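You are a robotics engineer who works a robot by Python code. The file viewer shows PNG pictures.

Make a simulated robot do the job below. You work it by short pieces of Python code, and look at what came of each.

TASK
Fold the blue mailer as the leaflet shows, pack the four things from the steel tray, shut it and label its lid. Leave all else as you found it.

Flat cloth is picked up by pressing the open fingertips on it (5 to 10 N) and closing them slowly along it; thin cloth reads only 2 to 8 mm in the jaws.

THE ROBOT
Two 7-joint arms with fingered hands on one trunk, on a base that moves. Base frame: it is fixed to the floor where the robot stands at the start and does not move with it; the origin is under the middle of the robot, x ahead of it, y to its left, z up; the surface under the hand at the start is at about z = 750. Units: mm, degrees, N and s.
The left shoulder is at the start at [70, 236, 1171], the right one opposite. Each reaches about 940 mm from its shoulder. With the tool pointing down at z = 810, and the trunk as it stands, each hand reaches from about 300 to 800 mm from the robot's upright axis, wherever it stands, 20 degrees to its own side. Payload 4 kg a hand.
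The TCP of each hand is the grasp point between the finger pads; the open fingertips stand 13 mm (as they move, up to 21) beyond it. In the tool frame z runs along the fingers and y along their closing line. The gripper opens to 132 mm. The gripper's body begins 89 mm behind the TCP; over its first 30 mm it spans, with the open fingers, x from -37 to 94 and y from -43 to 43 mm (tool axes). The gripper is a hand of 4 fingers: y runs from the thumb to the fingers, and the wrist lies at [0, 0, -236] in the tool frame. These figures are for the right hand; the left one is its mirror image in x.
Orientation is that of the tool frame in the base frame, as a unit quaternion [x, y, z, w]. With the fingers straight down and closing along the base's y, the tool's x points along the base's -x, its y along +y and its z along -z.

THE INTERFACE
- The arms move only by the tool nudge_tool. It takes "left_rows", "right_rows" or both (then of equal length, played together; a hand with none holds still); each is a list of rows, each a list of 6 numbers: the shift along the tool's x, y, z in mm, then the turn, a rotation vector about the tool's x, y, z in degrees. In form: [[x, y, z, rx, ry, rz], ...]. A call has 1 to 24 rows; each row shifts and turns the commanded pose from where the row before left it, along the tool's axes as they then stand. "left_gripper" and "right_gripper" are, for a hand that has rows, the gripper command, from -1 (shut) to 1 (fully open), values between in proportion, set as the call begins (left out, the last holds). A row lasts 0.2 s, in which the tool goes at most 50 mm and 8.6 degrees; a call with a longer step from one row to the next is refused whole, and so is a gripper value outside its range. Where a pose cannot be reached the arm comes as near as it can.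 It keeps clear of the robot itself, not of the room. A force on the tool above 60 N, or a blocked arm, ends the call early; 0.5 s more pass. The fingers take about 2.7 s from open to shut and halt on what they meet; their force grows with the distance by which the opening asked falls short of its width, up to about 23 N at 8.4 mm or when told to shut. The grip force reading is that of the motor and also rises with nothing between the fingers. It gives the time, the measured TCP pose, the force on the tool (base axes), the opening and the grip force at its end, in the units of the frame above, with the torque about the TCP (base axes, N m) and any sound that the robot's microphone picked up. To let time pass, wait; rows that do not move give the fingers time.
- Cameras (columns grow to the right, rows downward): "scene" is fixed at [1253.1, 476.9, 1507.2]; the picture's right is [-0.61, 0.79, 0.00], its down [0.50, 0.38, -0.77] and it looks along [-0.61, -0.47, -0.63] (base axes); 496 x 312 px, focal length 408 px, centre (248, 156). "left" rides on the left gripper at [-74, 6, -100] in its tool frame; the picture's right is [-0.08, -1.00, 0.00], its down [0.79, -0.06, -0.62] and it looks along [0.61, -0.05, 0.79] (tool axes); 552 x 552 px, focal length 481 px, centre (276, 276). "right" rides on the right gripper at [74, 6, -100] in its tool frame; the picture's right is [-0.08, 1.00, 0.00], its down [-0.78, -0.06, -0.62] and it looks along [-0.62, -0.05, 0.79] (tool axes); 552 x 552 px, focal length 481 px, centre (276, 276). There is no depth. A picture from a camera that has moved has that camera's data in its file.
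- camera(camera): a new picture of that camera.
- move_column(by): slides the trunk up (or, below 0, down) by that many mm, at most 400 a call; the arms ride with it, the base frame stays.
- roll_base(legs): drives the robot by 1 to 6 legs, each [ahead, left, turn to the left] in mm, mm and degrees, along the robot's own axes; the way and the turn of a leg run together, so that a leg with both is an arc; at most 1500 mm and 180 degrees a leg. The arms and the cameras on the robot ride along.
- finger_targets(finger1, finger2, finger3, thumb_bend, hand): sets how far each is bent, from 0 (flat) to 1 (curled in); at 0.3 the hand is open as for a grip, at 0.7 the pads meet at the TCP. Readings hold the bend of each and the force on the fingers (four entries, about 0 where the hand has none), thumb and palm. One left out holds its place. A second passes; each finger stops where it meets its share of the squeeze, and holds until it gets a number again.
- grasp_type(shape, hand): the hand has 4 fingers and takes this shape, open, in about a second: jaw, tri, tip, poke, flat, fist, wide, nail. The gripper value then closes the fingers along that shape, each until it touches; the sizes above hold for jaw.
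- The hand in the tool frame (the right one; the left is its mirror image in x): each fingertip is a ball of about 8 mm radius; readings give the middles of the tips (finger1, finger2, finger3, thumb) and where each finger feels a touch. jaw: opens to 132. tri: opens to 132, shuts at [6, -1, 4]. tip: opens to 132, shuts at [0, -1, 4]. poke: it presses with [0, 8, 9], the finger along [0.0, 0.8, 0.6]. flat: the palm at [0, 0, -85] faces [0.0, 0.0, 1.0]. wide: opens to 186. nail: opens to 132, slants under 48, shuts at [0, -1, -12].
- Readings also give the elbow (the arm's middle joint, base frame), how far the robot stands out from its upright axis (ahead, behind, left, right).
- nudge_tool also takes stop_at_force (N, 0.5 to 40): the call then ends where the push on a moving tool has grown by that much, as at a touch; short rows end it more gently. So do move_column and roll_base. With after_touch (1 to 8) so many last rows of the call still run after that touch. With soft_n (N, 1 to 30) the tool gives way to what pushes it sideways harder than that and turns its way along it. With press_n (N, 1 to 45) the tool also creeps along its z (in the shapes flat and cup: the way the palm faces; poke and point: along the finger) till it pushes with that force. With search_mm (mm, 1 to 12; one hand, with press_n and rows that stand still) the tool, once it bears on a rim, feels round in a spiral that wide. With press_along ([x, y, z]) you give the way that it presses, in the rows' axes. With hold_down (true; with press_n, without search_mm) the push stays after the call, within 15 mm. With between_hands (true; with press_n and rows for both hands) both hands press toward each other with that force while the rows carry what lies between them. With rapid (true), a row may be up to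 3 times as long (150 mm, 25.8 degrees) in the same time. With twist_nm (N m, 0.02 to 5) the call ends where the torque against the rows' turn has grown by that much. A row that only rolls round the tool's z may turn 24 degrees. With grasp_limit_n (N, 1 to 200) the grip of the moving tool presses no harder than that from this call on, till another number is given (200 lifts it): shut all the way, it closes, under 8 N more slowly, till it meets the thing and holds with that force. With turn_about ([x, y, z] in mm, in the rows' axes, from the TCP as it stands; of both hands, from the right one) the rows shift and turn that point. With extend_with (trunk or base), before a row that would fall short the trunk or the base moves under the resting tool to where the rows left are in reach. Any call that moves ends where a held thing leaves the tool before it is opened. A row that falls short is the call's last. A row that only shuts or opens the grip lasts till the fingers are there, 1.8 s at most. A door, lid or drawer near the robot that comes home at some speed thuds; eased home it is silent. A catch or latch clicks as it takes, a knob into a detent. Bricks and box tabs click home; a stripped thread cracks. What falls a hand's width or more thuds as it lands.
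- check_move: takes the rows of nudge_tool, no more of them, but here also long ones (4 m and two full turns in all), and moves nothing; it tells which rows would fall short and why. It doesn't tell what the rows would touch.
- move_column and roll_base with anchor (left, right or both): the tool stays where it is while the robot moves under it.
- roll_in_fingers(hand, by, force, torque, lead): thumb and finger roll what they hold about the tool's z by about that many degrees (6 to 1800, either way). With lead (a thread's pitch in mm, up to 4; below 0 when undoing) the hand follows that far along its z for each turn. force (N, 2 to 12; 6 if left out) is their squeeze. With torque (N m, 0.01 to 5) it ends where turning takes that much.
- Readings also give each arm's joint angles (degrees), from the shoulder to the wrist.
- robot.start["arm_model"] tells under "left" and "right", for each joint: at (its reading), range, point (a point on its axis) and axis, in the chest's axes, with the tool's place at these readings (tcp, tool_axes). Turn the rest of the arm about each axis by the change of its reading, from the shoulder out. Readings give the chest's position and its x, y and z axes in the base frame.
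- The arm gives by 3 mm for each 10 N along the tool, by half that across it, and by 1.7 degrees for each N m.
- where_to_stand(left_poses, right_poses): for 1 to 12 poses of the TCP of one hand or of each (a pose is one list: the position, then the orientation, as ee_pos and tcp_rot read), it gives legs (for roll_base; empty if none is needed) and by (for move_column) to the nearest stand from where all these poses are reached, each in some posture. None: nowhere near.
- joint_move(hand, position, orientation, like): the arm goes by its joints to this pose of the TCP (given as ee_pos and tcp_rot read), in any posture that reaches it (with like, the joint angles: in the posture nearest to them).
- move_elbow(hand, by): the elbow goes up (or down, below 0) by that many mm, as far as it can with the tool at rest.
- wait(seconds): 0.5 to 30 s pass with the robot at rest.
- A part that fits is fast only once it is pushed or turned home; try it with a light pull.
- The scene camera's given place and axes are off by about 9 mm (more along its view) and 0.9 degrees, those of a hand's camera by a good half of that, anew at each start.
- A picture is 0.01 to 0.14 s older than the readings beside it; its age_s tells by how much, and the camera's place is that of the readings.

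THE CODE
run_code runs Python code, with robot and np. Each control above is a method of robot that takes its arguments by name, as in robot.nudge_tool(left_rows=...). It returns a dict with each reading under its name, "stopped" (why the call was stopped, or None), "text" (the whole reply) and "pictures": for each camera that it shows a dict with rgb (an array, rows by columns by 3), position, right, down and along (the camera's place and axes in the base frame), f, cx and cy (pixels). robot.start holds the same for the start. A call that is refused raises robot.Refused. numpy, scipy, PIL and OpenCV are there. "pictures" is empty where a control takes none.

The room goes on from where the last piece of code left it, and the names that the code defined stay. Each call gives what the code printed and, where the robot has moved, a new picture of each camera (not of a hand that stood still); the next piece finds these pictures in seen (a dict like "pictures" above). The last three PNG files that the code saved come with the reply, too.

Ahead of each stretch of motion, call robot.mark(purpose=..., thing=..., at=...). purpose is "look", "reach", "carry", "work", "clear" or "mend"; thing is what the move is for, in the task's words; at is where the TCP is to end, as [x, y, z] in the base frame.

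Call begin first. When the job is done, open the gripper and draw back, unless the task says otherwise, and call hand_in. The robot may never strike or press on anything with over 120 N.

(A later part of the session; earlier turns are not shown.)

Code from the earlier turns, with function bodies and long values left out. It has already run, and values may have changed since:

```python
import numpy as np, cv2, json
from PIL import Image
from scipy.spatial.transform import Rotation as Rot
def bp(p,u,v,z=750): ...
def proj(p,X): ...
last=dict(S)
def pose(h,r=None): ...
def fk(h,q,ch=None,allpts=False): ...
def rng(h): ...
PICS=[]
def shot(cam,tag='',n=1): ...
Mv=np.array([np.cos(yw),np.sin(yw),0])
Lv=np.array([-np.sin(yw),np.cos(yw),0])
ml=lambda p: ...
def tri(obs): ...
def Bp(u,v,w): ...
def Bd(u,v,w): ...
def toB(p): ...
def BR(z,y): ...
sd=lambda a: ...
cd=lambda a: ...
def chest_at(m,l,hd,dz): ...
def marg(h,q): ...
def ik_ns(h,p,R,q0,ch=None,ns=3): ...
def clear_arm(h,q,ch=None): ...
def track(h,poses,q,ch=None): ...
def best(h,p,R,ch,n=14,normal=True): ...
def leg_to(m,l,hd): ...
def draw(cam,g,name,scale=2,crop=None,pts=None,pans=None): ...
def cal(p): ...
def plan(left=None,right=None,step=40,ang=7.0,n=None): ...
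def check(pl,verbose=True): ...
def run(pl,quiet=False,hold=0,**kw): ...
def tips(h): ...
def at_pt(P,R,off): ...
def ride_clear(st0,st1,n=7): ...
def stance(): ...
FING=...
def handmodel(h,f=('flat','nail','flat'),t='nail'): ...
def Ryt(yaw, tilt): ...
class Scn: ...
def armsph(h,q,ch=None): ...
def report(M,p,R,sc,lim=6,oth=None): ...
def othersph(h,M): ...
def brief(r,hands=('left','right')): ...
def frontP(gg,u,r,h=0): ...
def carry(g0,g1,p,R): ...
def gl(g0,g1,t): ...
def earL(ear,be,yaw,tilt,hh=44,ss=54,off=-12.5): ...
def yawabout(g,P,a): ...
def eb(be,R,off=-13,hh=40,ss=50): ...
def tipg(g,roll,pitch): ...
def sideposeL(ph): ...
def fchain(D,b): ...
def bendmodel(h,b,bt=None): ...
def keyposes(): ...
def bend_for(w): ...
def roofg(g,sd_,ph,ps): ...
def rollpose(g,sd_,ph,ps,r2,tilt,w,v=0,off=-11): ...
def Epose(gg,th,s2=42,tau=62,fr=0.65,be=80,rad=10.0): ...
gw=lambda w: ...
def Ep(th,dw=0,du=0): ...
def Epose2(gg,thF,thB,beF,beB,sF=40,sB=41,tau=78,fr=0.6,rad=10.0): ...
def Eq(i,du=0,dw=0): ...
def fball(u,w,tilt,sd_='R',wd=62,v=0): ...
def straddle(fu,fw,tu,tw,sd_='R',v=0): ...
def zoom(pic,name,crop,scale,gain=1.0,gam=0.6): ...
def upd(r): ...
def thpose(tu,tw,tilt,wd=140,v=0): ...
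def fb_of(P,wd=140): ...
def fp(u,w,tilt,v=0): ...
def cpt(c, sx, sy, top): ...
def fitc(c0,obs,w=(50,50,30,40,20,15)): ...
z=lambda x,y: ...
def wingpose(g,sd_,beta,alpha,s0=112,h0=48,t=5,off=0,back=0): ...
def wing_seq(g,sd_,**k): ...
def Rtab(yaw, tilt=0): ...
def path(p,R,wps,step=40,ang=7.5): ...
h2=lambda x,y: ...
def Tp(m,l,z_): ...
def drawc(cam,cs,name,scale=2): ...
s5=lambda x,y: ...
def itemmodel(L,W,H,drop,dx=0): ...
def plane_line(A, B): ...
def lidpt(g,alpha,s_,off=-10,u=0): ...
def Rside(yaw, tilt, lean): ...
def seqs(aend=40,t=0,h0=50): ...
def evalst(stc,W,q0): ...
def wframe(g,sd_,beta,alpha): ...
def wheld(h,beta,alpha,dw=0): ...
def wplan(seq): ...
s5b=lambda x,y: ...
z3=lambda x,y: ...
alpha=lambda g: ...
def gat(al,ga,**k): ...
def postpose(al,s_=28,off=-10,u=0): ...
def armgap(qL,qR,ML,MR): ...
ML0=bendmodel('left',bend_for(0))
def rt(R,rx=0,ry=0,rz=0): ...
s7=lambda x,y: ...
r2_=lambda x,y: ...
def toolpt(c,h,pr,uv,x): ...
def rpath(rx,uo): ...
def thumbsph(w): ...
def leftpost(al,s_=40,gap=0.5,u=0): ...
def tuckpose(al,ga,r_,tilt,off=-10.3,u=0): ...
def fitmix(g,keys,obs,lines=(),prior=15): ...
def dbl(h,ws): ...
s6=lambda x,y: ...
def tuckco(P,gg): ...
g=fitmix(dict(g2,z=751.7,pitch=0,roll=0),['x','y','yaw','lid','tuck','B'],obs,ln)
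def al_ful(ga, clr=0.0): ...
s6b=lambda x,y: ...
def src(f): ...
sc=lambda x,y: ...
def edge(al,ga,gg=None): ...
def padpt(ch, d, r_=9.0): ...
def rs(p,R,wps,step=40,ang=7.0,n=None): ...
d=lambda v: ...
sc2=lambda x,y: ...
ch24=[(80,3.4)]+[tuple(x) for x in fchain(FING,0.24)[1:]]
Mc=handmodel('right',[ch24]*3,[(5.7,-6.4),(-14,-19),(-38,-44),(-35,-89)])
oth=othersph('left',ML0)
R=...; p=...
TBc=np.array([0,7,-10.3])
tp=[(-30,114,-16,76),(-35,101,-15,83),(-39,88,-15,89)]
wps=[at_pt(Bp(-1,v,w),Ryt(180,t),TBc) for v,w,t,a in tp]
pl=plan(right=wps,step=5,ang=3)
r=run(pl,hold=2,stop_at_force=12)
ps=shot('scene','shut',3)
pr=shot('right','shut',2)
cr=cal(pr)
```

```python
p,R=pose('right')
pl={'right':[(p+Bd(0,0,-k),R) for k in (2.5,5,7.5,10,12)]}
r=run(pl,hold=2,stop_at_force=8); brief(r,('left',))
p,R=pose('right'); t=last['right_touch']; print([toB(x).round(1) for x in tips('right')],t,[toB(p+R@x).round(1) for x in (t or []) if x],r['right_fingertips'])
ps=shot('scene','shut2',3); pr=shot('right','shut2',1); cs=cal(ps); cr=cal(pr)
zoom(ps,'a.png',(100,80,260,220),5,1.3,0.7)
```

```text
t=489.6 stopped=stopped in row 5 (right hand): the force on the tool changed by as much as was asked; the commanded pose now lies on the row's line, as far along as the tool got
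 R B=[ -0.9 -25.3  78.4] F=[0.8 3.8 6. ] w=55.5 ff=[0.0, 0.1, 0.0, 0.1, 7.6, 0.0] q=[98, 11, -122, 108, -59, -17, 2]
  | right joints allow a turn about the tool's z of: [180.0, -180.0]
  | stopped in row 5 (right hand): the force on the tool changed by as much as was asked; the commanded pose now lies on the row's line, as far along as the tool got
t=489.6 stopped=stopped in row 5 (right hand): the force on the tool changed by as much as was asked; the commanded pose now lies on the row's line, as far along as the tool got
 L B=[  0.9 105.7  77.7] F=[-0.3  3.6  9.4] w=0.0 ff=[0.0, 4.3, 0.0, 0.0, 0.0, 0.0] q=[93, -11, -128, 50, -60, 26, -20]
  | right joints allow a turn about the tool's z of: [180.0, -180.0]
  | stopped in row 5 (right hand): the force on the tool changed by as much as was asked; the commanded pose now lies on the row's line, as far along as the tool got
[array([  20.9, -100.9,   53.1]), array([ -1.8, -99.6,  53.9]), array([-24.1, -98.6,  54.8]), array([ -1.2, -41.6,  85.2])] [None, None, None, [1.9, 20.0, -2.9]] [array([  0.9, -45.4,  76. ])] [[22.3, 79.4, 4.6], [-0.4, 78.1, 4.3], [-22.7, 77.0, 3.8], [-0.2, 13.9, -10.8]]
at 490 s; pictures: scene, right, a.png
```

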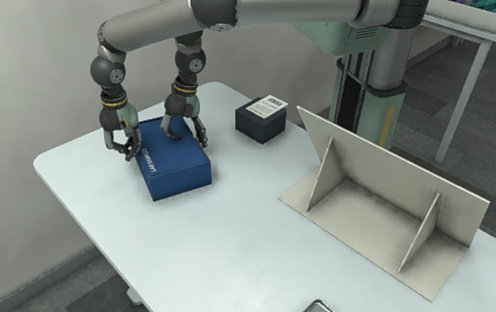

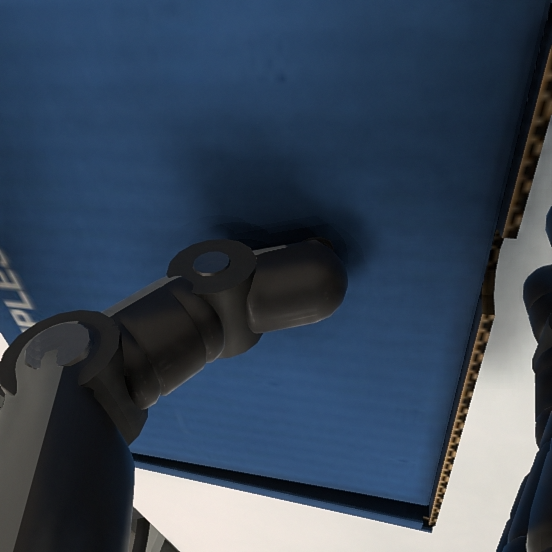

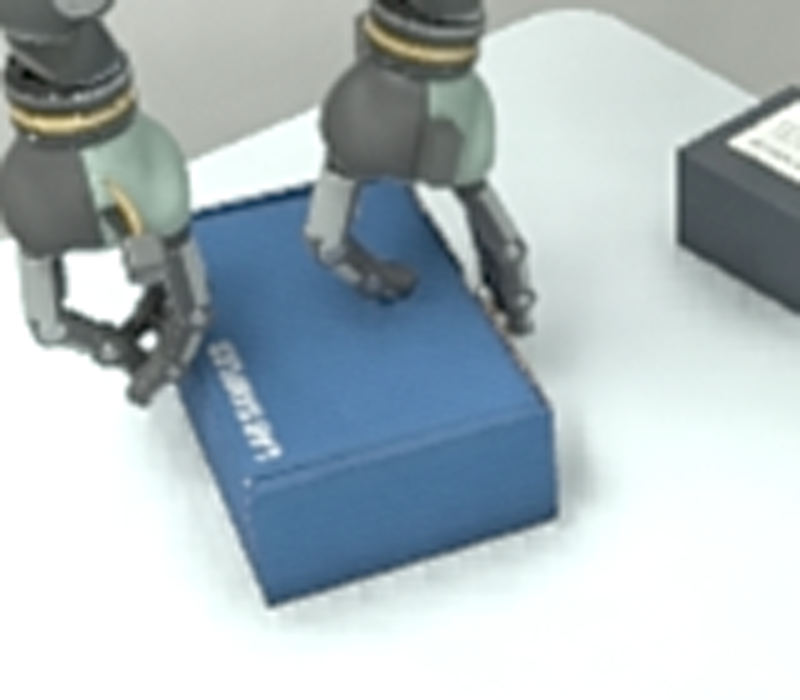

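```python
ps=shot('scene','lab0',6); cs=cal(ps)
zoom(ps,'a.png',(225,85,300,150),14,1.0,0.8)
C=np.array([372,-55,838.])
for i,p in enumerate(PICS):
    if p['f']>450:
        d=(C-p['position'])@p['along']
        if d>30:
            uv=proj(p,C)
            if -60<uv[0]<612 and -60<uv[1]<612: print(i,p.get('cam'),p.get('tag'),uv.round(),round(d))
for k,p in robot.start['pictures'].items():
    d=(C-p['position'])@p['along']; print(k,proj(p,C).round(),round(d))
print(ml(np.array([417,-69,834.])),ml(np.array([328,-45,850.])),ml(Bp(0,0,77)),Mv,Lv,stance())
```

```text
2 left start [461. 217.] 225
scene [286. 112.] 1216
right [1371. -162.] 178
left [461. 217.] 225
[422.7  -1.4 834. ] [331.   8. 850.] [ 702.4 -102.1  828.7] [ 1.  -0.2  0. ] [0.2 1.  0. ] (np.float64(234.44536567705373), np.float64(109.89709055544903), -29.8, 81.5)
at 492 s; pictures: a.png
```

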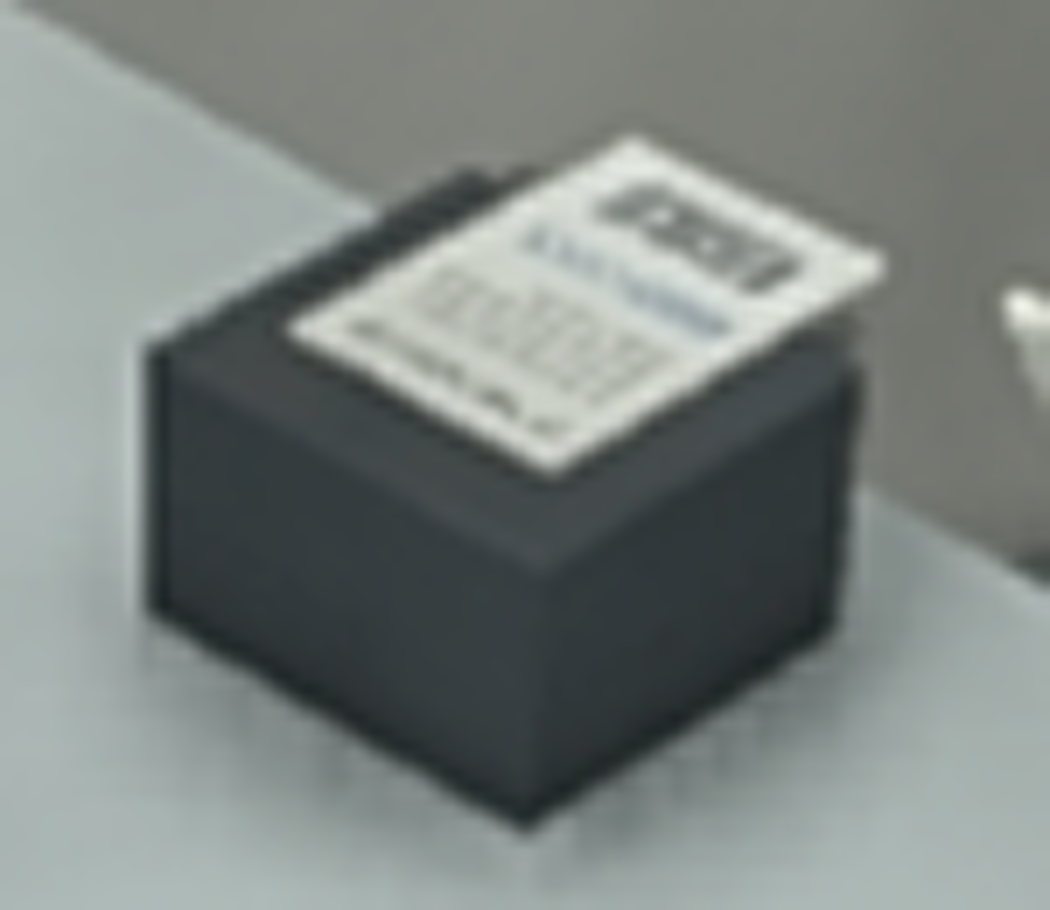

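```python
p2=PICS[2]; c2_=cal(p2)
Image.fromarray(cv2.resize(p2['rgb'],None,fx=2,fy=2,interpolation=cv2.INTER_CUBIC)).save('b.png')
print(c2_['position'],c2_['along'])
# leaflet pictures
print([(i,p.get('cam'),p.get('tag')) for i,p in enumerate(PICS)][:30])
```

```text
[ 482.5   41.  1034. ] [-0.6 -0.1 -0.8]
[(0, 'scene', 'start'), (1, 'right', 'start'), (2, 'left', 'start'), (3, 'left', 'leafA'), (4, 'right', 'blank0'), (5, 'scene', 'blank0'), (6, 'left', 'tray1'), (7, 'right', 'blank1'), (8, 'right', 'blank2'), (9, 'right', 'nail'), (10, 'left', 'hold'), (11, 'right', 'nail2'), (12, 'right', 'nail2'), (13, 'right', 'nail2'), (14, 'right', 'nail2'), (15, 'right', 'nail2'), (16, 'scene', 'n'), (17, 'left', 'n'), (18, 'right', 'nail'), (19, 'right', 'nail'), (20, 'right', 'nail'), (21, 'right', 'nail'), (22, 'left', ''), (23, 'scene', 'n'), (24, 'left', 'tuck'), (25, 'right', 'h'), (26, 'scene', 'n'), (27, 'left', 'tuck'), (28, 'right', 'h'), (29, 'scene', 'n')]
at 492 s; pictures: b.png
```

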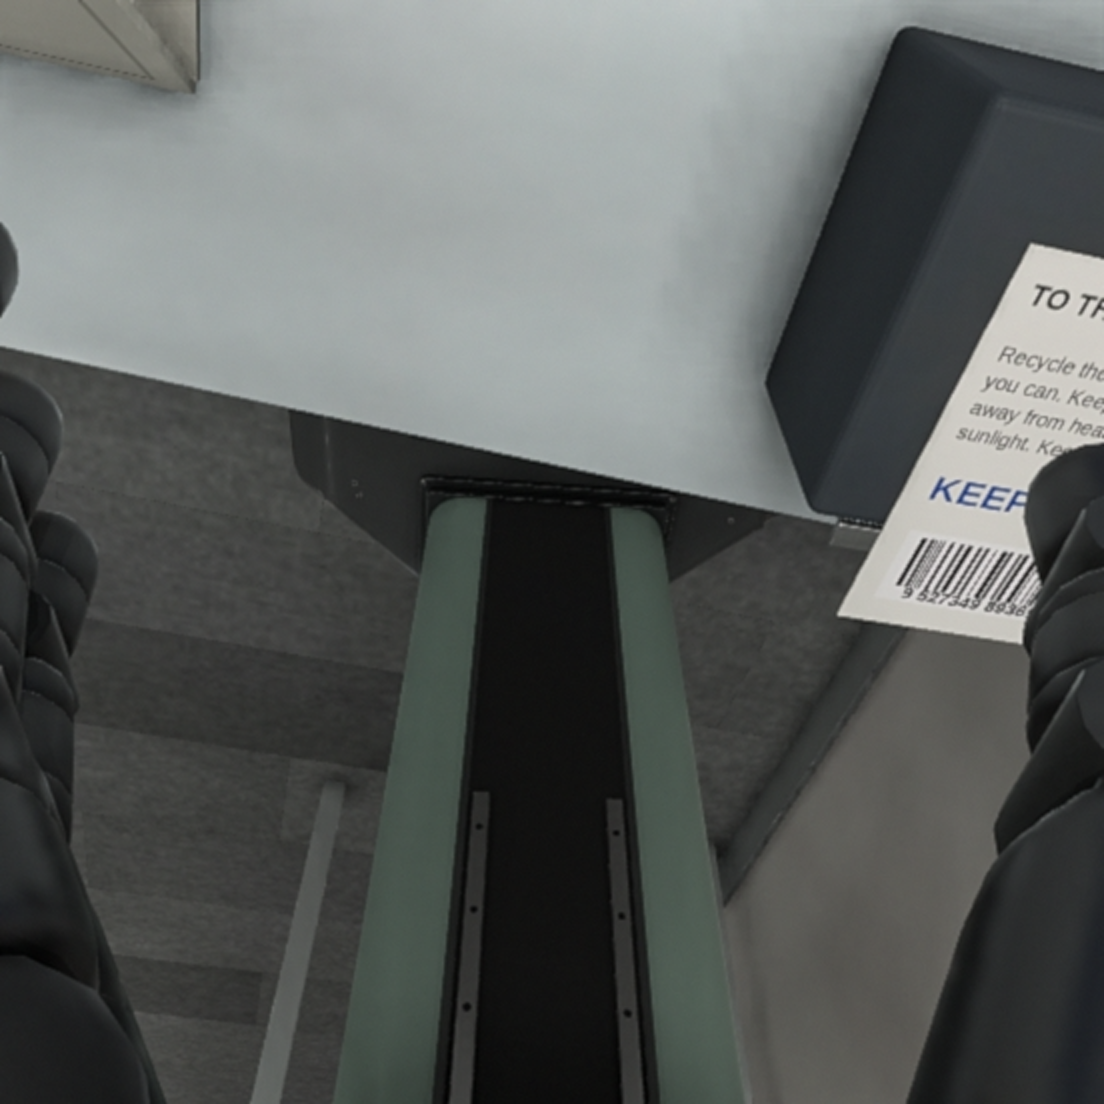

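```python
s14=lambda x,y:(225+x/14,85+y/14)
def T2(a,b):
    X,e=tri([(c2_,*h2(*a)),(cs,*s14(*b))]); return X,e
LB={}
for nm,a,b in (('lab FL',(1030,243),(552,474)),('lab NL',(837,615),(887,266)),('disp top FL',(995,95),(545,575)),('disp top NL',(812,510),(862,365)),('disp bot FL',(905,28),(527,830)),('disp bot NL',(766,383),(838,632))):
    X,e=T2(a,b); LB[nm]=X; print(nm,X.round(1),ml(X).round(1),e)
for nm,b,zz in (('lab FR',(286,330),LB['lab FL'][2]),('lab NR',(635,134),LB['lab NL'][2]),('disp top FR',(148,345),LB['disp top FL'][2]),('disp top NR',(472,168),LB['disp top FL'][2])):
    X=bp(cs,*s14(*b),zz); LB[nm]=X; print(nm,X.round(1),ml(X).round(1))
print(np.linalg.norm(LB['lab FL']-LB['lab NL']),np.linalg.norm(LB['lab FL']-LB['lab FR']),np.linalg.norm(LB['lab NL']-LB['lab NR']))
p3=PICS[3]; Image.fromarray(cv2.resize(p3['rgb'],None,fx=2,fy=2,interpolation=cv2.INTER_CUBIC)).save('b.png')
```

```text
lab FL [411.7 -72.1 822.4] [417.9  -5.4 822.4] [[-0.2, -0.0], [-0.0, -0.0]]
lab NL [299.8 -58.5 824. ] [305.3  -9.9 824. ] [[0.9, -0.4], [0.2, 0.0]]
disp top FL [440.5 -53.8 820.3] [443.4  17.3 820.3] [[-0.7, 0.1], [-0.1, -0.0]]
disp top NL [335.7 -42.1 822.8] [338.1  12.1 822.8] [[0.8, -0.3], [0.1, 0.0]]
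disp bot FL [441.2 -54.7 753. ] [444.3  16.5 753. ] [[0.0, -0.0], [0.0, 0.0]]
disp bot NL [335.2 -42.6 750.6] [337.7  11.6 750.6] [[0.9, -0.4], [0.2, 0.0]]
lab FR [ 401.6 -150.6  822.4] [420.6 -84.4 822.4]
lab NR [ 287.8 -135.7  824. ] [305.8 -87.9 824. ]
disp top FR [ 422.4 -172.9  820.3] [ 444.6 -103.1  820.3]
disp top NR [ 318.1 -160.2  820.3] [ 339.6 -107.2  820.3]
112.73734572360738 79.11302251608763 78.07522304799214
at 492 s; pictures: b.png
```

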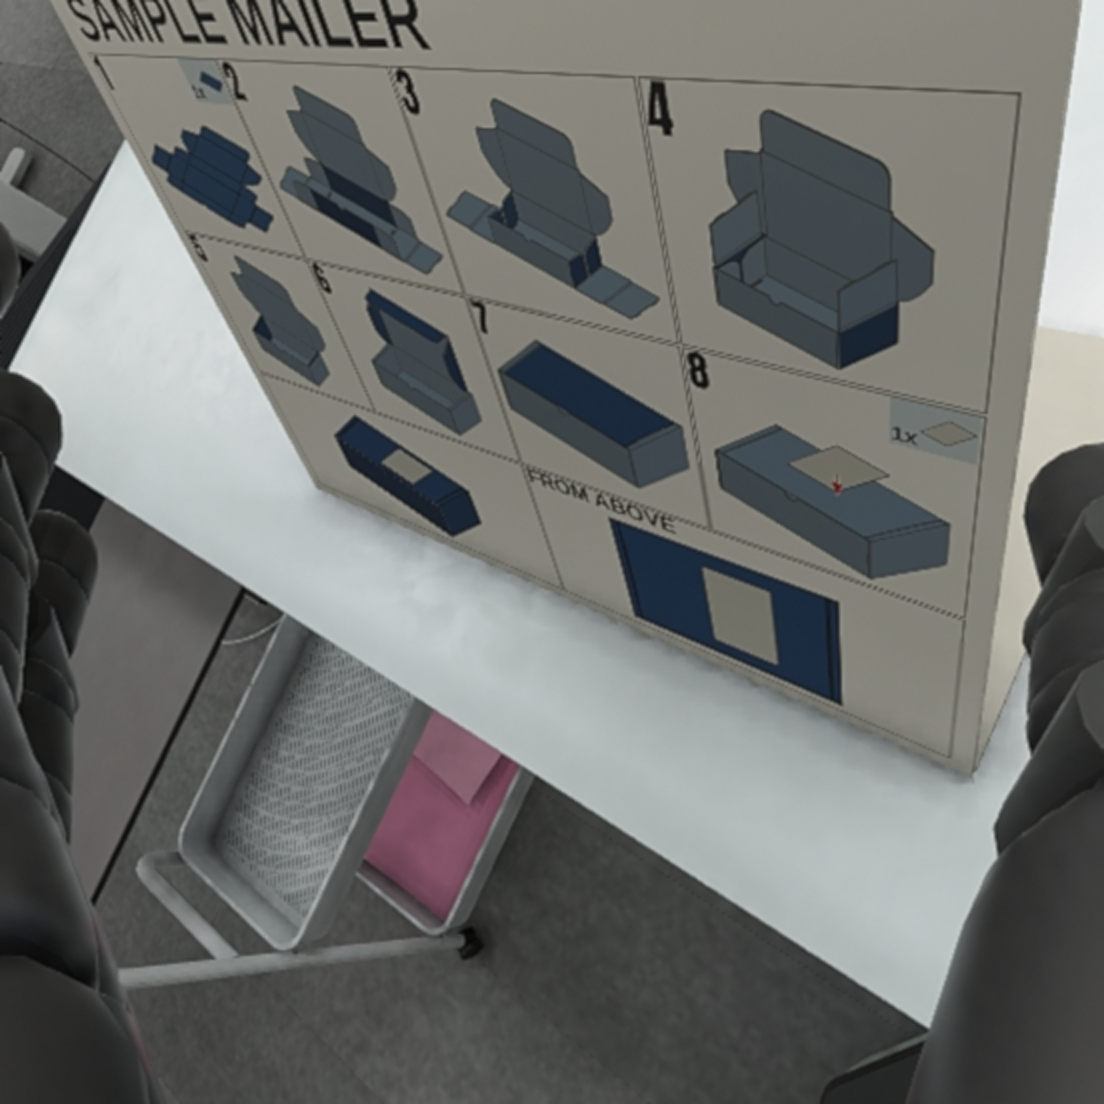

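```python
Hm=cv2.getPerspectiveTransform(np.float32([(611,518),(838,603),(841,702),(636,614)]),np.float32([(-127,80.5),(127,80.5),(127,-80.5),(-127,-80.5)]))
q_=cv2.perspectiveTransform(np.float32([[(703,568),(770,592),(777,664),(714,638)]]),Hm)[0]; print(q_.round(1),q_.mean(0))
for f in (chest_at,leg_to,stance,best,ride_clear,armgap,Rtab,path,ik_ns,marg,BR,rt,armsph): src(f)
print(toB(LB['lab NL']).round(),toB(LB['lab FR']).round(), last.get('trunk travel left (down, up)'))
```

```text
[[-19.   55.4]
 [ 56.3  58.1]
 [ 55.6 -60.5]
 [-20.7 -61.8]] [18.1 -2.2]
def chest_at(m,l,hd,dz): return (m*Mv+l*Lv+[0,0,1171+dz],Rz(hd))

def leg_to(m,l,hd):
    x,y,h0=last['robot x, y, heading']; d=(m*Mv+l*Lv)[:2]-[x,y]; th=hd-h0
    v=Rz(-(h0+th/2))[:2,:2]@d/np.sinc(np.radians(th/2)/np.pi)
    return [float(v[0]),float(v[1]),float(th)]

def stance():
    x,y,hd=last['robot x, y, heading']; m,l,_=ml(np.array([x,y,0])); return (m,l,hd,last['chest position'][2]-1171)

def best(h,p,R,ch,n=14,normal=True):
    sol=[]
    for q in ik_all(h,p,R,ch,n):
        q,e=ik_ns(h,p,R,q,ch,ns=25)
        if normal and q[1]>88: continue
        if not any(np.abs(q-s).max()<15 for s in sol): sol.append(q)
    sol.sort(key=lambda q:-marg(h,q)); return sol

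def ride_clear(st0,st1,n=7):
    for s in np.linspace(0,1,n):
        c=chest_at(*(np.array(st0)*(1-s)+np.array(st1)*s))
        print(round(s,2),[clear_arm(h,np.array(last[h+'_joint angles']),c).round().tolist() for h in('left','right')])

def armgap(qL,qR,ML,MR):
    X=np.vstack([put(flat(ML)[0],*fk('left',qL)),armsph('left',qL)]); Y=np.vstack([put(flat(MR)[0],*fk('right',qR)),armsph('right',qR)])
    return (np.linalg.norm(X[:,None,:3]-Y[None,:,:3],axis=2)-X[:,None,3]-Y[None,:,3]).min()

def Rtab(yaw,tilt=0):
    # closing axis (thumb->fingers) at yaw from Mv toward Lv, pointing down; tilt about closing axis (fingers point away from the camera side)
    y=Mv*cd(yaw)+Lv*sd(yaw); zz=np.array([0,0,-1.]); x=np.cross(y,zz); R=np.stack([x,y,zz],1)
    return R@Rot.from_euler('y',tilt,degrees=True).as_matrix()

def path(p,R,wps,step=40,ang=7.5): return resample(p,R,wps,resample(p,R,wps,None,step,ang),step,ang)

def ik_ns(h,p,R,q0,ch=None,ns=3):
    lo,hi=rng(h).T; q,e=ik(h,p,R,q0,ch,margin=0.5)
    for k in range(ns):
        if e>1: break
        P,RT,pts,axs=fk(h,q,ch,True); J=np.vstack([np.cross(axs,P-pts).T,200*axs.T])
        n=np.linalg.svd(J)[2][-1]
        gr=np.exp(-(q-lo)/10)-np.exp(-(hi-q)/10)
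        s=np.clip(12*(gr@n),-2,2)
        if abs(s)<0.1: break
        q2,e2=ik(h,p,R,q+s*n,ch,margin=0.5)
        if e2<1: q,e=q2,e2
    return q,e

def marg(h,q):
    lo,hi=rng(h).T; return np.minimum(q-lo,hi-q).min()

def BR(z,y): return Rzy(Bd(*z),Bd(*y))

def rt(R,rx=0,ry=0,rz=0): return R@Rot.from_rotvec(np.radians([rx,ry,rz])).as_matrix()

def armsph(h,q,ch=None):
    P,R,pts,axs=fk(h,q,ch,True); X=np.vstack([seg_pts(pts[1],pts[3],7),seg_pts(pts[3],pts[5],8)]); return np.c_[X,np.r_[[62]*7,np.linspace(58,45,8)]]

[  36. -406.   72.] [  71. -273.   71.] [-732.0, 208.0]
at 492 s; pictures: none, as the robot has not moved
```

```python
Lf=Mv*cd(2.5)+Lv*sd(2.5); Ll_=np.cross([0,0,1.],Lf); ZU=np.array([0,0,1.])
NE=Tp(305.5,-48.9,823.5)
def Rlab(pitch=0,f=None):
    f=Lf if f is None else f
    zz=f*cd(pitch)-ZU*sd(pitch); y=-ZU*cd(pitch)-f*sd(pitch); return np.stack([np.cross(y,zz),y,zz],1)
Pp=NE+9*Lf-ZU
Rw=[(Pp-45*Lf,Rlab()),(Pp,Rlab()),(Pp-40*Lf+30*ZU,Rlab(5)),(Pp+60*Lf+130*ZU,Rlab(15)),(Bp(18.5,-47.5,150),Ryt(180,-73)),(Bp(18.5,-47.5,108),Ryt(180,-73))]
def Lpose(w,lean=0,yaw=180):
    R=Ryt(yaw,0); R=Rot.from_rotvec(np.radians(-lean)*np.cross(ZU,Bd(0.5,0.866,0))).as_matrix()@R
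    return (Bp(18.5,58,w),R)
qL=np.array(last['left_joint angles']); qR=np.array(last['right_joint angles'])
res=[]
import itertools,time
t0=time.time()
for m,l,hd,dz in itertools.product((-120,-60,0,60),(40,110,170),(-45,-30),(-60,20,82)):
    ch=chest_at(m,l,hd,dz); out=[]
    q=qR; p,R=fk('right',q,ch); Qs,E,C=track('right',path(p,R,Rw,80,15),q,ch)
    mr=min(marg('right',x) for x in Qs)
    bl=None
    for lean in (0,15,30):
        q,e=ik_ns('left',*Lpose(90,lean),qL,ch,8)
        if e<1 and (bl is None or marg('left',q)>bl[1]+8): bl=(lean,marg('left',q),clear_arm('left',q,ch)[1])
    res.append((m,l,hd,dz,E.max(),mr,C.min(0),bl))
    if E.max()<2: print(m,l,hd,dz,'R marg',round(mr),C.min(0).round(),'L',None if bl is None else np.round(bl))
print(time.time()-t0)
```

```text
-120 110 -45 -60 R marg 1 [148. 191.  33.   4.] L [ 30.  20. 103.]
40.90915894508362
at 492 s; pictures: none, as the robot has not moved
```

```python
print(rng('right').tolist())
def flip(R): return R@np.diag([-1,-1,1.])
for st in ((-120,110,-45,-60),(-120,110,-20,-60),(-200,110,-20,-60),(-200,110,-20,-200),(-100,110,-20,-200),(-300,60,-10,-100)):
    ch=chest_at(*st); print(st)
    for nm,P in (('pinch',Rw[1]),('pinchflip',(Rw[1][0],flip(Rw[1][1]))),('place',Rw[-1]),('placeflip',(Rw[-1][0],flip(Rw[-1][1])))):
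        s=best('right',*P,ch,8); print('   ',nm,[(q.round().astype(int).tolist(),round(marg('right',q))) for q in s[:2]])
pq=lambda P:list(P[0].round(1))+list(Rot.from_matrix(P[1]).as_quat().round(4))
r=robot.where_to_stand(right_poses=[[float(x) for x in pq(P)] for P in (Rw[0],Rw[1],Rw[-1])],left_poses=[[float(x) for x in pq(Lpose(90,30))]]); print(r['text'])
```

```text
[[-66.0, 170.0], [-23.0, 147.0], [-147.0, 147.0], [2.0, 144.0], [-84.0, 84.0], [-115.0, 115.0], [-172.0, 172.0]]
(-120, 110, -45, -60)
    pinch [([32, 25, -100, 117, 58, -23, -164], 8), ([-27, -8, -29, 120, -15, -13, 164], 8)]
    pinchflip [([19, 25, -84, 118, 45, -19, 11], 26), ([-23, -2, -34, 120, -7, -13, -12], 21)]
    place [([71, -17, -94, 48, 2, -48, -93], 6), ([62, -18, -82, 47, 14, -46, -116], 5)]
    placeflip [([76, -18, -102, 48, -6, -48, 103], 5), ([62, -18, -82, 47, 14, -46, 63], 5)]
(-120, 110, -20, -60)
    pinch [([-38, -2, -18, 132, 0, -5, 167], 5)]
    pinchflip [([-3, 36, -68, 130, 59, -11, 1], 14), ([-37, 1, -20, 132, 4, -5, -12], 12)]
    place [([73, 22, -94, 82, 3, -67, -86], 45), ([65, 21, -86, 81, 18, -66, -107], 44)]
    placeflip [([66, 21, -87, 82, 15, -66, 77], 44), ([33, -5, -35, 78, 43, -41, -1], 18)]
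(-200, 110, -20, -60)
    pinch [([-25, -9, -15, 123, -3, -11, 167], 5), ([21, 35, -81, 120, 65, -23, -167], 5)]
    pinchflip [([10, 33, -67, 121, 55, -19, 9], 23), ([-22, 0, -22, 123, 7, -11, -9], 21)]
    place [([76, 10, -96, 57, -5, -54, -78], 33), ([64, 9, -77, 57, 13, -53, -110], 32)]
    placeflip [([67, 10, -82, 57, 8, -54, 78], 33), ([47, -9, -33, 53, 33, -34, 11], 14)]
(-200, 110, -20, -200)
    pinch [([-4, 11, -39, 139, 34, -37, 165], 5)]
    pinchflip [([19, 29, -65, 138, 63, -40, -9], 6), ([-11, 0, -30, 139, 21, -36, -18], 5)]
    place [([86, 13, -85, 65, -26, -58, -72], 36), ([75, 12, -70, 66, -9, -62, -100], 35)]
    placeflip [([81, 13, -78, 65, -20, -60, 97], 36), ([92, 12, -93, 63, -33, -54, 121], 35)]
(-100, 110, -20, -200)
    pinch []
    pinchflip []
    place [([82, 23, -78, 91, -45, -72, -58], 39), ([72, 24, -69, 94, -23, -76, -85], 39)]
    placeflip [([68, 24, -67, 94, -10, -77, 80], 38), ([50, 6, -50, 90, 53, -67, 1], 29)]
(-300, 60, -10, -100)
    pinch [([-10, -9, -17, 118, 12, -18, 164], 8), ([31, 32, -78, 114, 69, -35, -167], 5)]
    pinchflip [([18, 28, -61, 115, 57, -29, 8], 27), ([-7, 0, -24, 117, 22, -19, -11], 23)]
    place [([78, 1, -86, 25, -6, -42, -86], 23), ([73, 0, -73, 25, 5, -42, -105], 23)]
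    placeflip [([74, 0, -75, 25, 3, -42, 78], 23), ([70, -5, -55, 21, 17, -36, 52], 18)]
legs: [[-75.0, 0.0, 0.0]]
by: 0.0
at 494 s; pictures: scene
```

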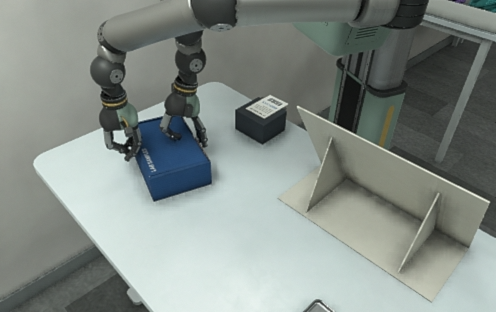

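```python
Pp=NE+9*Lf+ZU
Rl=lambda pitch=0,f=None: flip(Rlab(pitch,f))
Rw=[(Pp-45*Lf,Rl()),(Pp,Rl()),(Pp-40*Lf+30*ZU,Rl(5)),(Pp+60*Lf+130*ZU,Rl(15)),(Bp(18.5,-47.5,150),Ryt(0,73)),(Bp(18.5,-47.5,108),Ryt(0,73))]
print(np.abs(Ryt(0,73)-flip(Ryt(180,-73))).max())
t0=time.time()
for m,l,hd,dz in itertools.product((-160,-110,-60),(70,130,190),(-42,-33,-24),(-50,20,82)):
    ch=chest_at(m,l,hd,dz)
    q,e=ik_ns('right',*Rw[0],np.array([10,30,-70,120,50,-19,9.]),ch,15)
    if e>1: continue
    Qs,E,C=track('right',path(*Rw[0],Rw[1:],80,15),q,ch)
    mr=min(marg('right',x) for x in Qs)
    if E.max()>1 or mr<10: continue
    bl=None
    for lean in (0,15,30,40):
        q,e=ik_ns('left',*Lpose(90,lean),qL,ch,8)
        if e<1 and marg('left',q)>10 and q[3]>28: bl=(lean,marg('left',q),q[3],clear_arm('left',q,ch)[1]); break
    print(m,l,hd,dz,'R marg',round(mr),C.min(0).round(),Qs[0].round(),Qs[-1].round(),'L',None if bl is None else np.round(bl))
print(time.time()-t0)
```

```text
1.1102230246251565e-16
-160 70 -24 20 R marg 10 [202. 167.  33.  45.] [ -1.  26. -69. 115.  53. -10.   4.] [ 44. -13. -48.  45.  37. -30.  23.] L None
-160 130 -33 -50 R marg 11 [218. 167.  33.   3.] [ 10.  32. -71. 125.  46. -22.   8.] [ 52. -12. -55.  48.  26. -38.  33.] L None
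-160 130 -24 20 R marg 14 [205. 167.  33.  49.] [  1.  35. -67. 118.  52. -11.  12.] [ 44.  -3. -51.  52.  32. -34.  30.] L None
-160 130 -24 82 R marg 15 [211. 167.  33.  49.] [ -0.  32. -68. 107.  51.  -4.  18.] [ 45.  -8. -52.  37.  31. -23.  36.] L None
-160 190 -33 -50 R marg 11 [204. 167.  33.  41.] [ 13.  42. -68. 126.  42. -21.  19.] [ 57.  -2. -64.  52.  16. -40.  49.] L None
-160 190 -33 20 R marg 15 [220. 167.  33.  49.] [ 10.  39. -70. 115.  43. -12.  23.] [ 53.  -8. -61.  38.  21. -28.  46.] L None
-160 190 -24 20 R marg 13 [202. 167.  33.  49.] [  2.  45. -65. 119.  50. -10.  21.] [ 46.   6. -56.  56.  25. -35.  41.] L None
-160 190 -24 82 R marg 21 [215. 167.  33.  49.] [  1.  40. -66. 107.  50.  -3.  26.] [ 45.   1. -55.  41.  26. -25.  42.] L None
-110 70 -24 20 R marg 10 [196. 167.  31.  39.] [ -7.  29. -71. 120.  56.  -5.   1.] [ 34.  -9. -47.  63.  43. -33.  12.] L None
-110 70 -24 82 R marg 13 [202. 167.  33.  49.] [ -7.  27. -70. 108.  55.   1.   9.] [ 34. -10. -49.  52.  41. -26.  21.] L None
-110 130 -33 20 R marg 12 [216. 167.  33.  49.] [  2.  35. -73. 120.  48.  -9.  10.] [ 41.  -8. -57.  57.  33. -34.  27.] L None
-110 130 -33 82 R marg 12 [221. 167.  33.  49.] [  1.  32. -74. 108.  48.  -1.  16.] [ 41. -11. -58.  43.  32. -25.  33.] L None
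-110 130 -24 82 R marg 15 [205. 167.  33.  49.] [ -6.  35. -69. 111.  54.   1.  15.] [ 35.  -1. -51.  58.  37. -29.  27.] L None
-110 190 -42 20 R marg 12 [235. 167.  33.  49.] [ 11.  39. -74. 117.  38.  -9.  21.] [ 50. -11. -66.  45.  22. -31.  43.] L None
-110 190 -33 20 R marg 11 [215. 167.  33.  49.] [  4.  44. -71. 121.  46.  -8.  19.] [ 45.   1. -60.  60.  26. -36.  38.] L None
-110 190 -33 82 R marg 19 [228. 167.  33.  49.] [  3.  40. -71. 109.  46.  -1.  24.] [ 42.  -4. -60.  47.  27. -26.  39.] L None
-110 190 -24 82 R marg 14 [209. 167.  33.  49.] [ -5.  44. -66. 112.  53.   1.  23.] [ 37.   8. -54.  61.  31. -31.  35.] L None
-60 70 -24 82 R marg 12 [197. 167.  33.  49.] [-14.  29. -71. 112.  57.   6.   6.] [ 25.  -6. -49.  67.  46. -27.  12.] L None
-60 130 -33 82 R marg 13 [215. 167.  33.  49.] [ -5.  36. -75. 112.  51.   3.  14.] [ 32.  -4. -58.  62.  37. -29.  24.] L [40. 24. 31. 88.]
-60 190 -42 82 R marg 16 [243. 167.  33.  49.] [  4.  41. -76. 111.  42.   2.  22.] [ 40.  -7. -65.  52.  28. -27.  36.] L [40. 24. 34. 79.]
-60 190 -33 82 R marg 12 [222. 167.  33.  49.] [ -3.  44. -72. 113.  49.   3.  22.] [ 35.   4. -59.  64.  32. -31.  33.] L None
11.275014400482178
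at 494 s; pictures: none, as the robot has not moved
```

```python
pL,RL=pose('left'); pR,RR=pose('right')
wl=[(pL+Bd(0,2,16),RL),(pL+Bd(0,0,50),RL),(pL+Bd(0,-15,100),RL)]
wr=[(pR+Bd(0,-1,14),RR),(pR+Bd(0,-12,55),RR),(pR+Bd(0,-45,125),RR)]
pl=plan(left=wl,right=wr,n=6)
if check(pl):
    robot.mark(purpose='clear',thing='lid of the blue mailer',at=wr[-1][0].round().tolist())
    r=run(pl,left_gripper=gw(24))
    ps=shot('scene','shut3',4); pr=shot('right','shut3',2); pl_=shot('left','shut3',2); cs=cal(ps); cr=cal(pr); cl=cal(pl_)
    zoom(ps,'a.png',(100,80,260,220),6,1.3,0.7); zoom(pr,'b.png',(0,0,552,552),2,1.2,0.7); zoom(pl_,'c.png',(0,0,552,552),2,1.2,0.7)
```

```text
n 6 | every row is in reach
   left err 0.0 q [ 104.   -6. -122.   62.  -66.   28.  -17.] clear wall/stand/disp/table [378. 168. 331. 146.]
   right err 0.0 q [ 116.   13. -116.  124.  -64.   -4.   16.] clear wall/stand/disp/table [197. 237. 187. 149.]
t=498.2 stopped=None
 L B=[  0.6  90.  173.9] F=[-0.3 -0.6  0.1] w=23.4 ff=[0.0, 0.1, 0.0, 0.1, 0.0, 0.0] q=[103, -5, -119, 63, -68, 25, -17]
 R B=[  2.6 -73.1 201.8] F=[-0.2  0.1  0. ] w=60.4 ff=[0.0, 0.0, 0.0, 0.0, 0.0, 0.0] q=[112, 15, -111, 125, -70, -6, 15]
  | left joints allow a turn about the tool's z of: [180.0, -200.0]
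  | right joints allow a turn about the tool's z of: [160.0, -190.0]
at 498 s; pictures: scene, right, left, a.png, b.png, c.png
```

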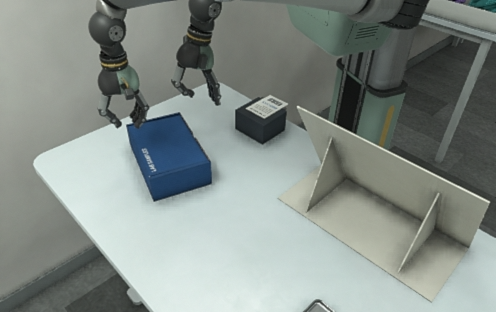

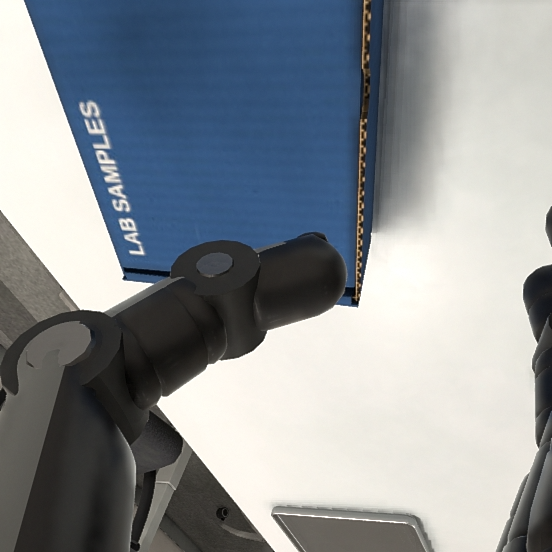

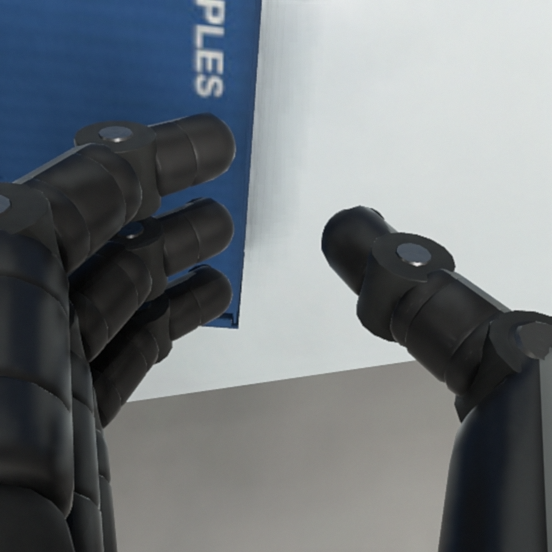

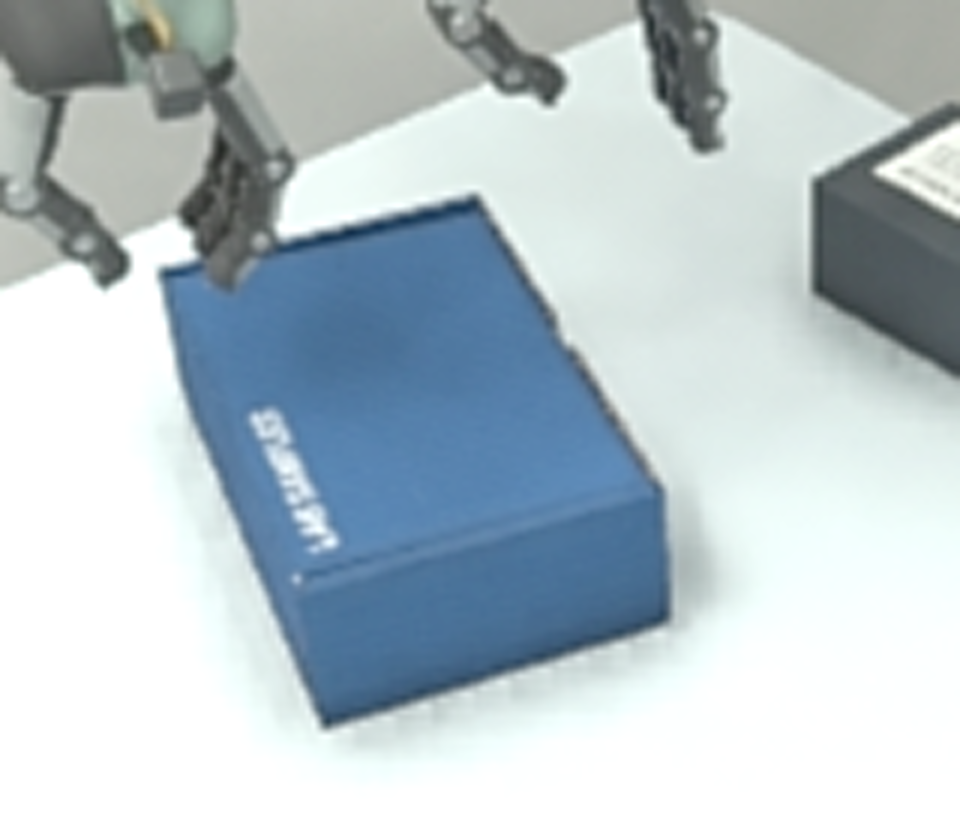

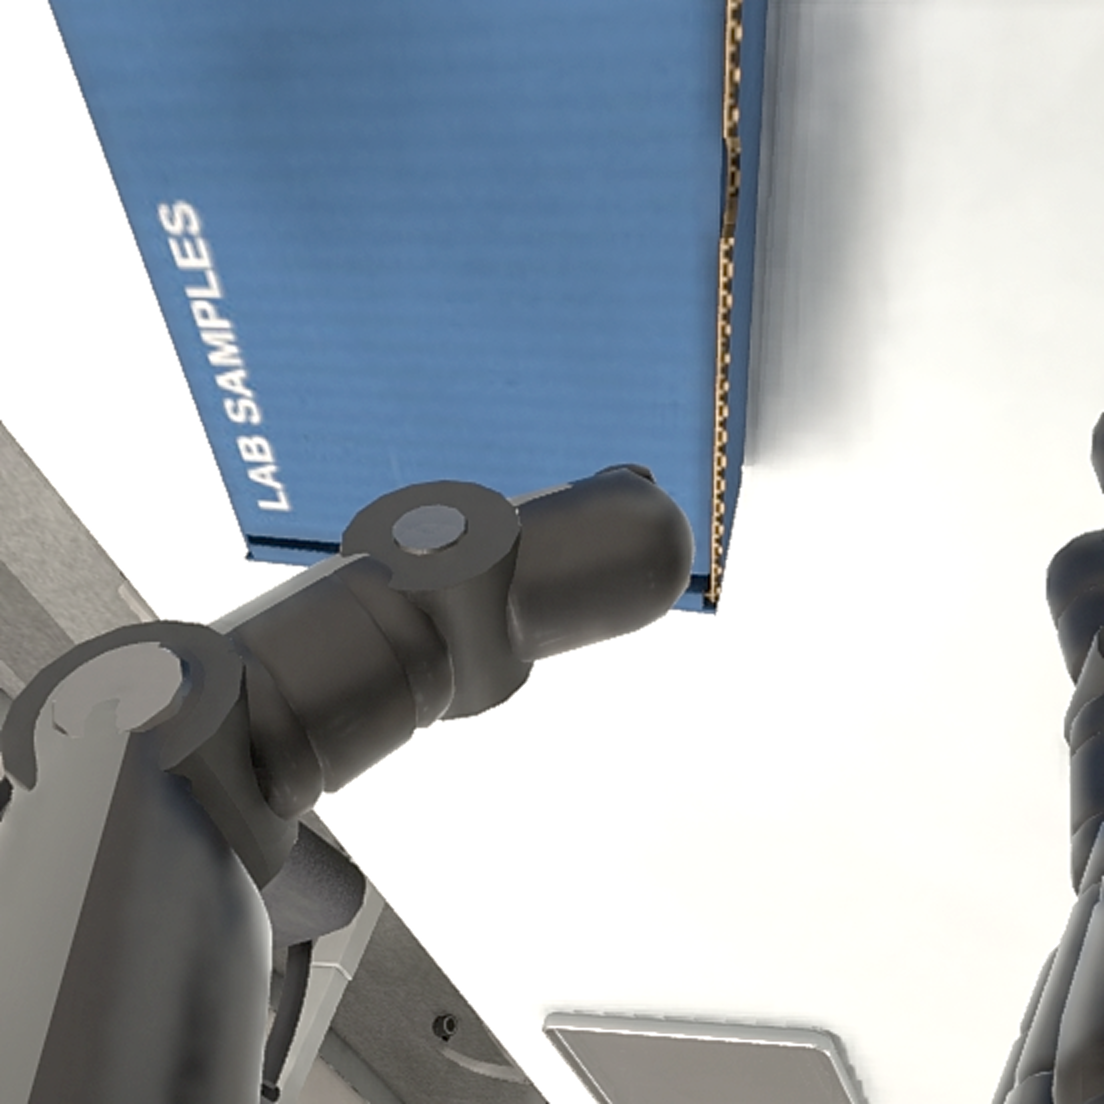

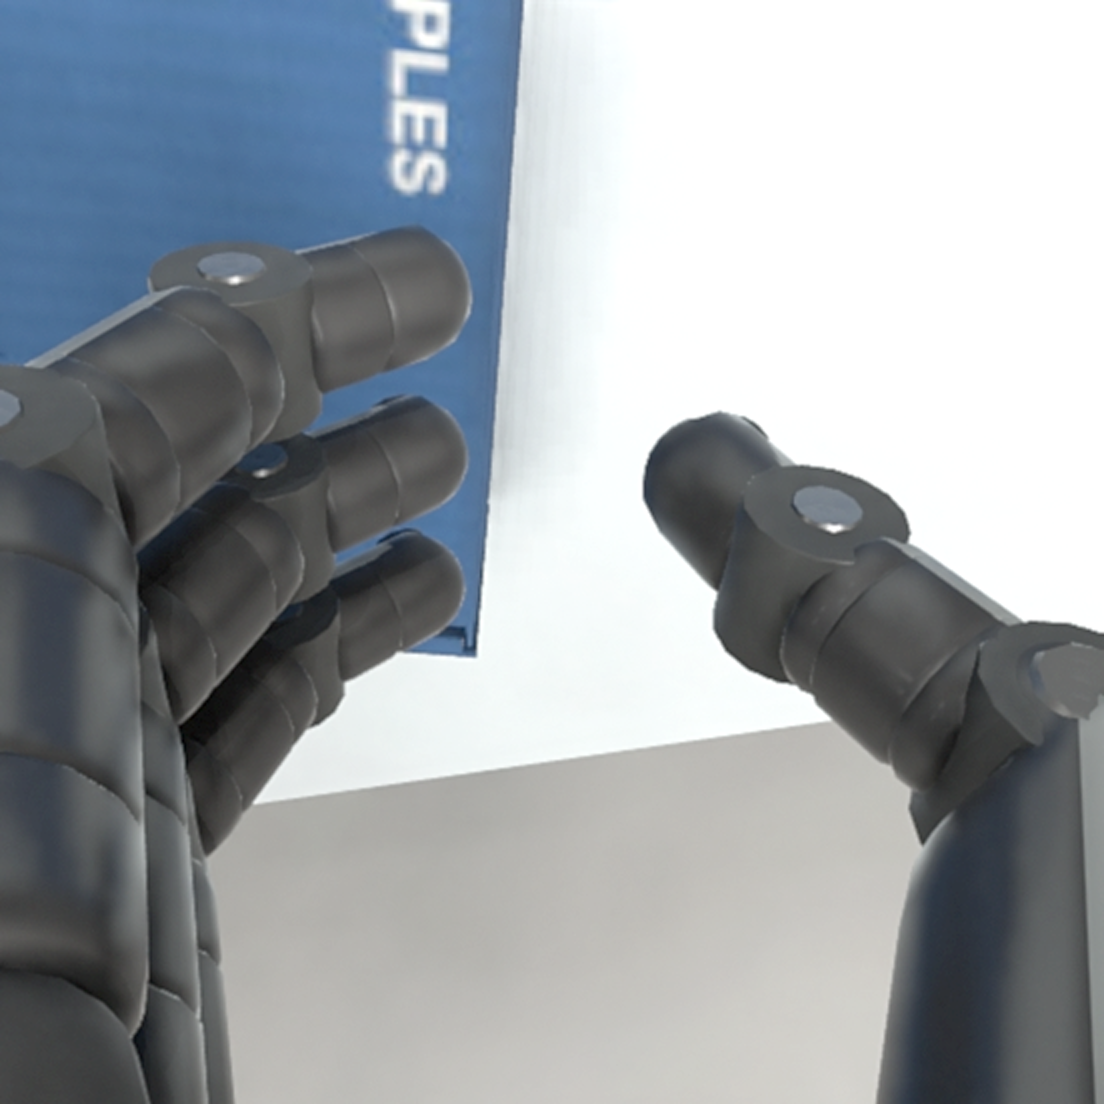

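```python
s6=lambda x,y:(100+x/6,80+y/6)
obs=[(cr,'L','b','Hs',h2(249,558)),(cr,'L','-b','Hs',h2(715,610)),(cr,'base','-a','-b',h2(744,466)),(cl,'R','b','Hs',h2(475,655)),
     (cs,'R','b','Hs',s6(162,270)),(cs,'R','-b','Hs',s6(477,196)),(cs,'L','-b','Hs',s6(662,488)),(cs,'L','b','Hs',s6(299,592)),(cs,'base','-a','b',s6(326,726)),(cs,'base','-a','-b',s6(667,620))]
lines=[(cr,'F','H',h2(735,3)),(cr,'F','H',h2(722,400)),(cr,'B','H',h2(52,3)),(cr,'B','H',h2(245,530)),(cl,'B',0,h2(521,5)),(cl,'B',0,h2(490,490))]
g6=fitmix(gat(90,90,F=90),['x','y','yaw','F','B'],obs,lines)
print(toB(np.array([g6['x'],g6['y'],g6['z']])).round(1))
g.update(x=g6['x'],y=g6['y'],yaw=g6['yaw'],F=g6['F'],B=g6['B'],lid=180-g6['B'],tuck=90)
for uv in (h2(732,138),h2(728,236)): print('notch',toB(bp(cr,*uv,751.7+77)).round(1))
draw(cr,g,'b.png',scale=2,pans=['lid','F','L','R']); draw(cs,g,'a.png',scale=6,crop=(100,80,260,220),pans=['lid','F','L','R'])
st0=stance(); st1=(-70,135,-32,st0[3]); print(st0,leg_to(*st1[:3])); ride_clear(st0,st1,5)
ch=chest_at(*st1)
for h in('left','right'): print(h,ml(fk(h,np.array(last[h+'_joint angles']),ch)[0]).round())
```

```text
{'x': (676.4, 0.6), 'y': (-212.4, 0.7), 'yaw': (-27.3, 0.2), 'F': (89.9, 0.6), 'B': (90.7, 1.0)} rms 0.76 alpha 89.9
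[-0.3 -0.9  0. ]
notch [ 10.5 -80.1  77. ]
notch [-10.9 -79.8  77. ]
(np.float64(234.34665205054642), np.float64(109.88110243667984), -29.8, 81.20000000000005) [-292.08396110944966, -89.197881225811, -2.1999999999999993]
0.0 [[389.0, 193.0, 340.0, 229.0], [194.0, 231.0, 214.0, 252.0]]
0.25 [[390.0, 209.0, 272.0, 229.0], [198.0, 220.0, 174.0, 252.0]]
0.5 [[391.0, 226.0, 212.0, 229.0], [202.0, 230.0, 157.0, 252.0]]
0.75 [[392.0, 230.0, 163.0, 229.0], [206.0, 256.0, 157.0, 252.0]]
1.0 [[393.0, 230.0, 137.0, 229.0], [210.0, 293.0, 157.0, 252.0]]
left [ 469. -122.  929.]
right [317. -66. 956.]
at 498 s; pictures: b.png, a.png
```

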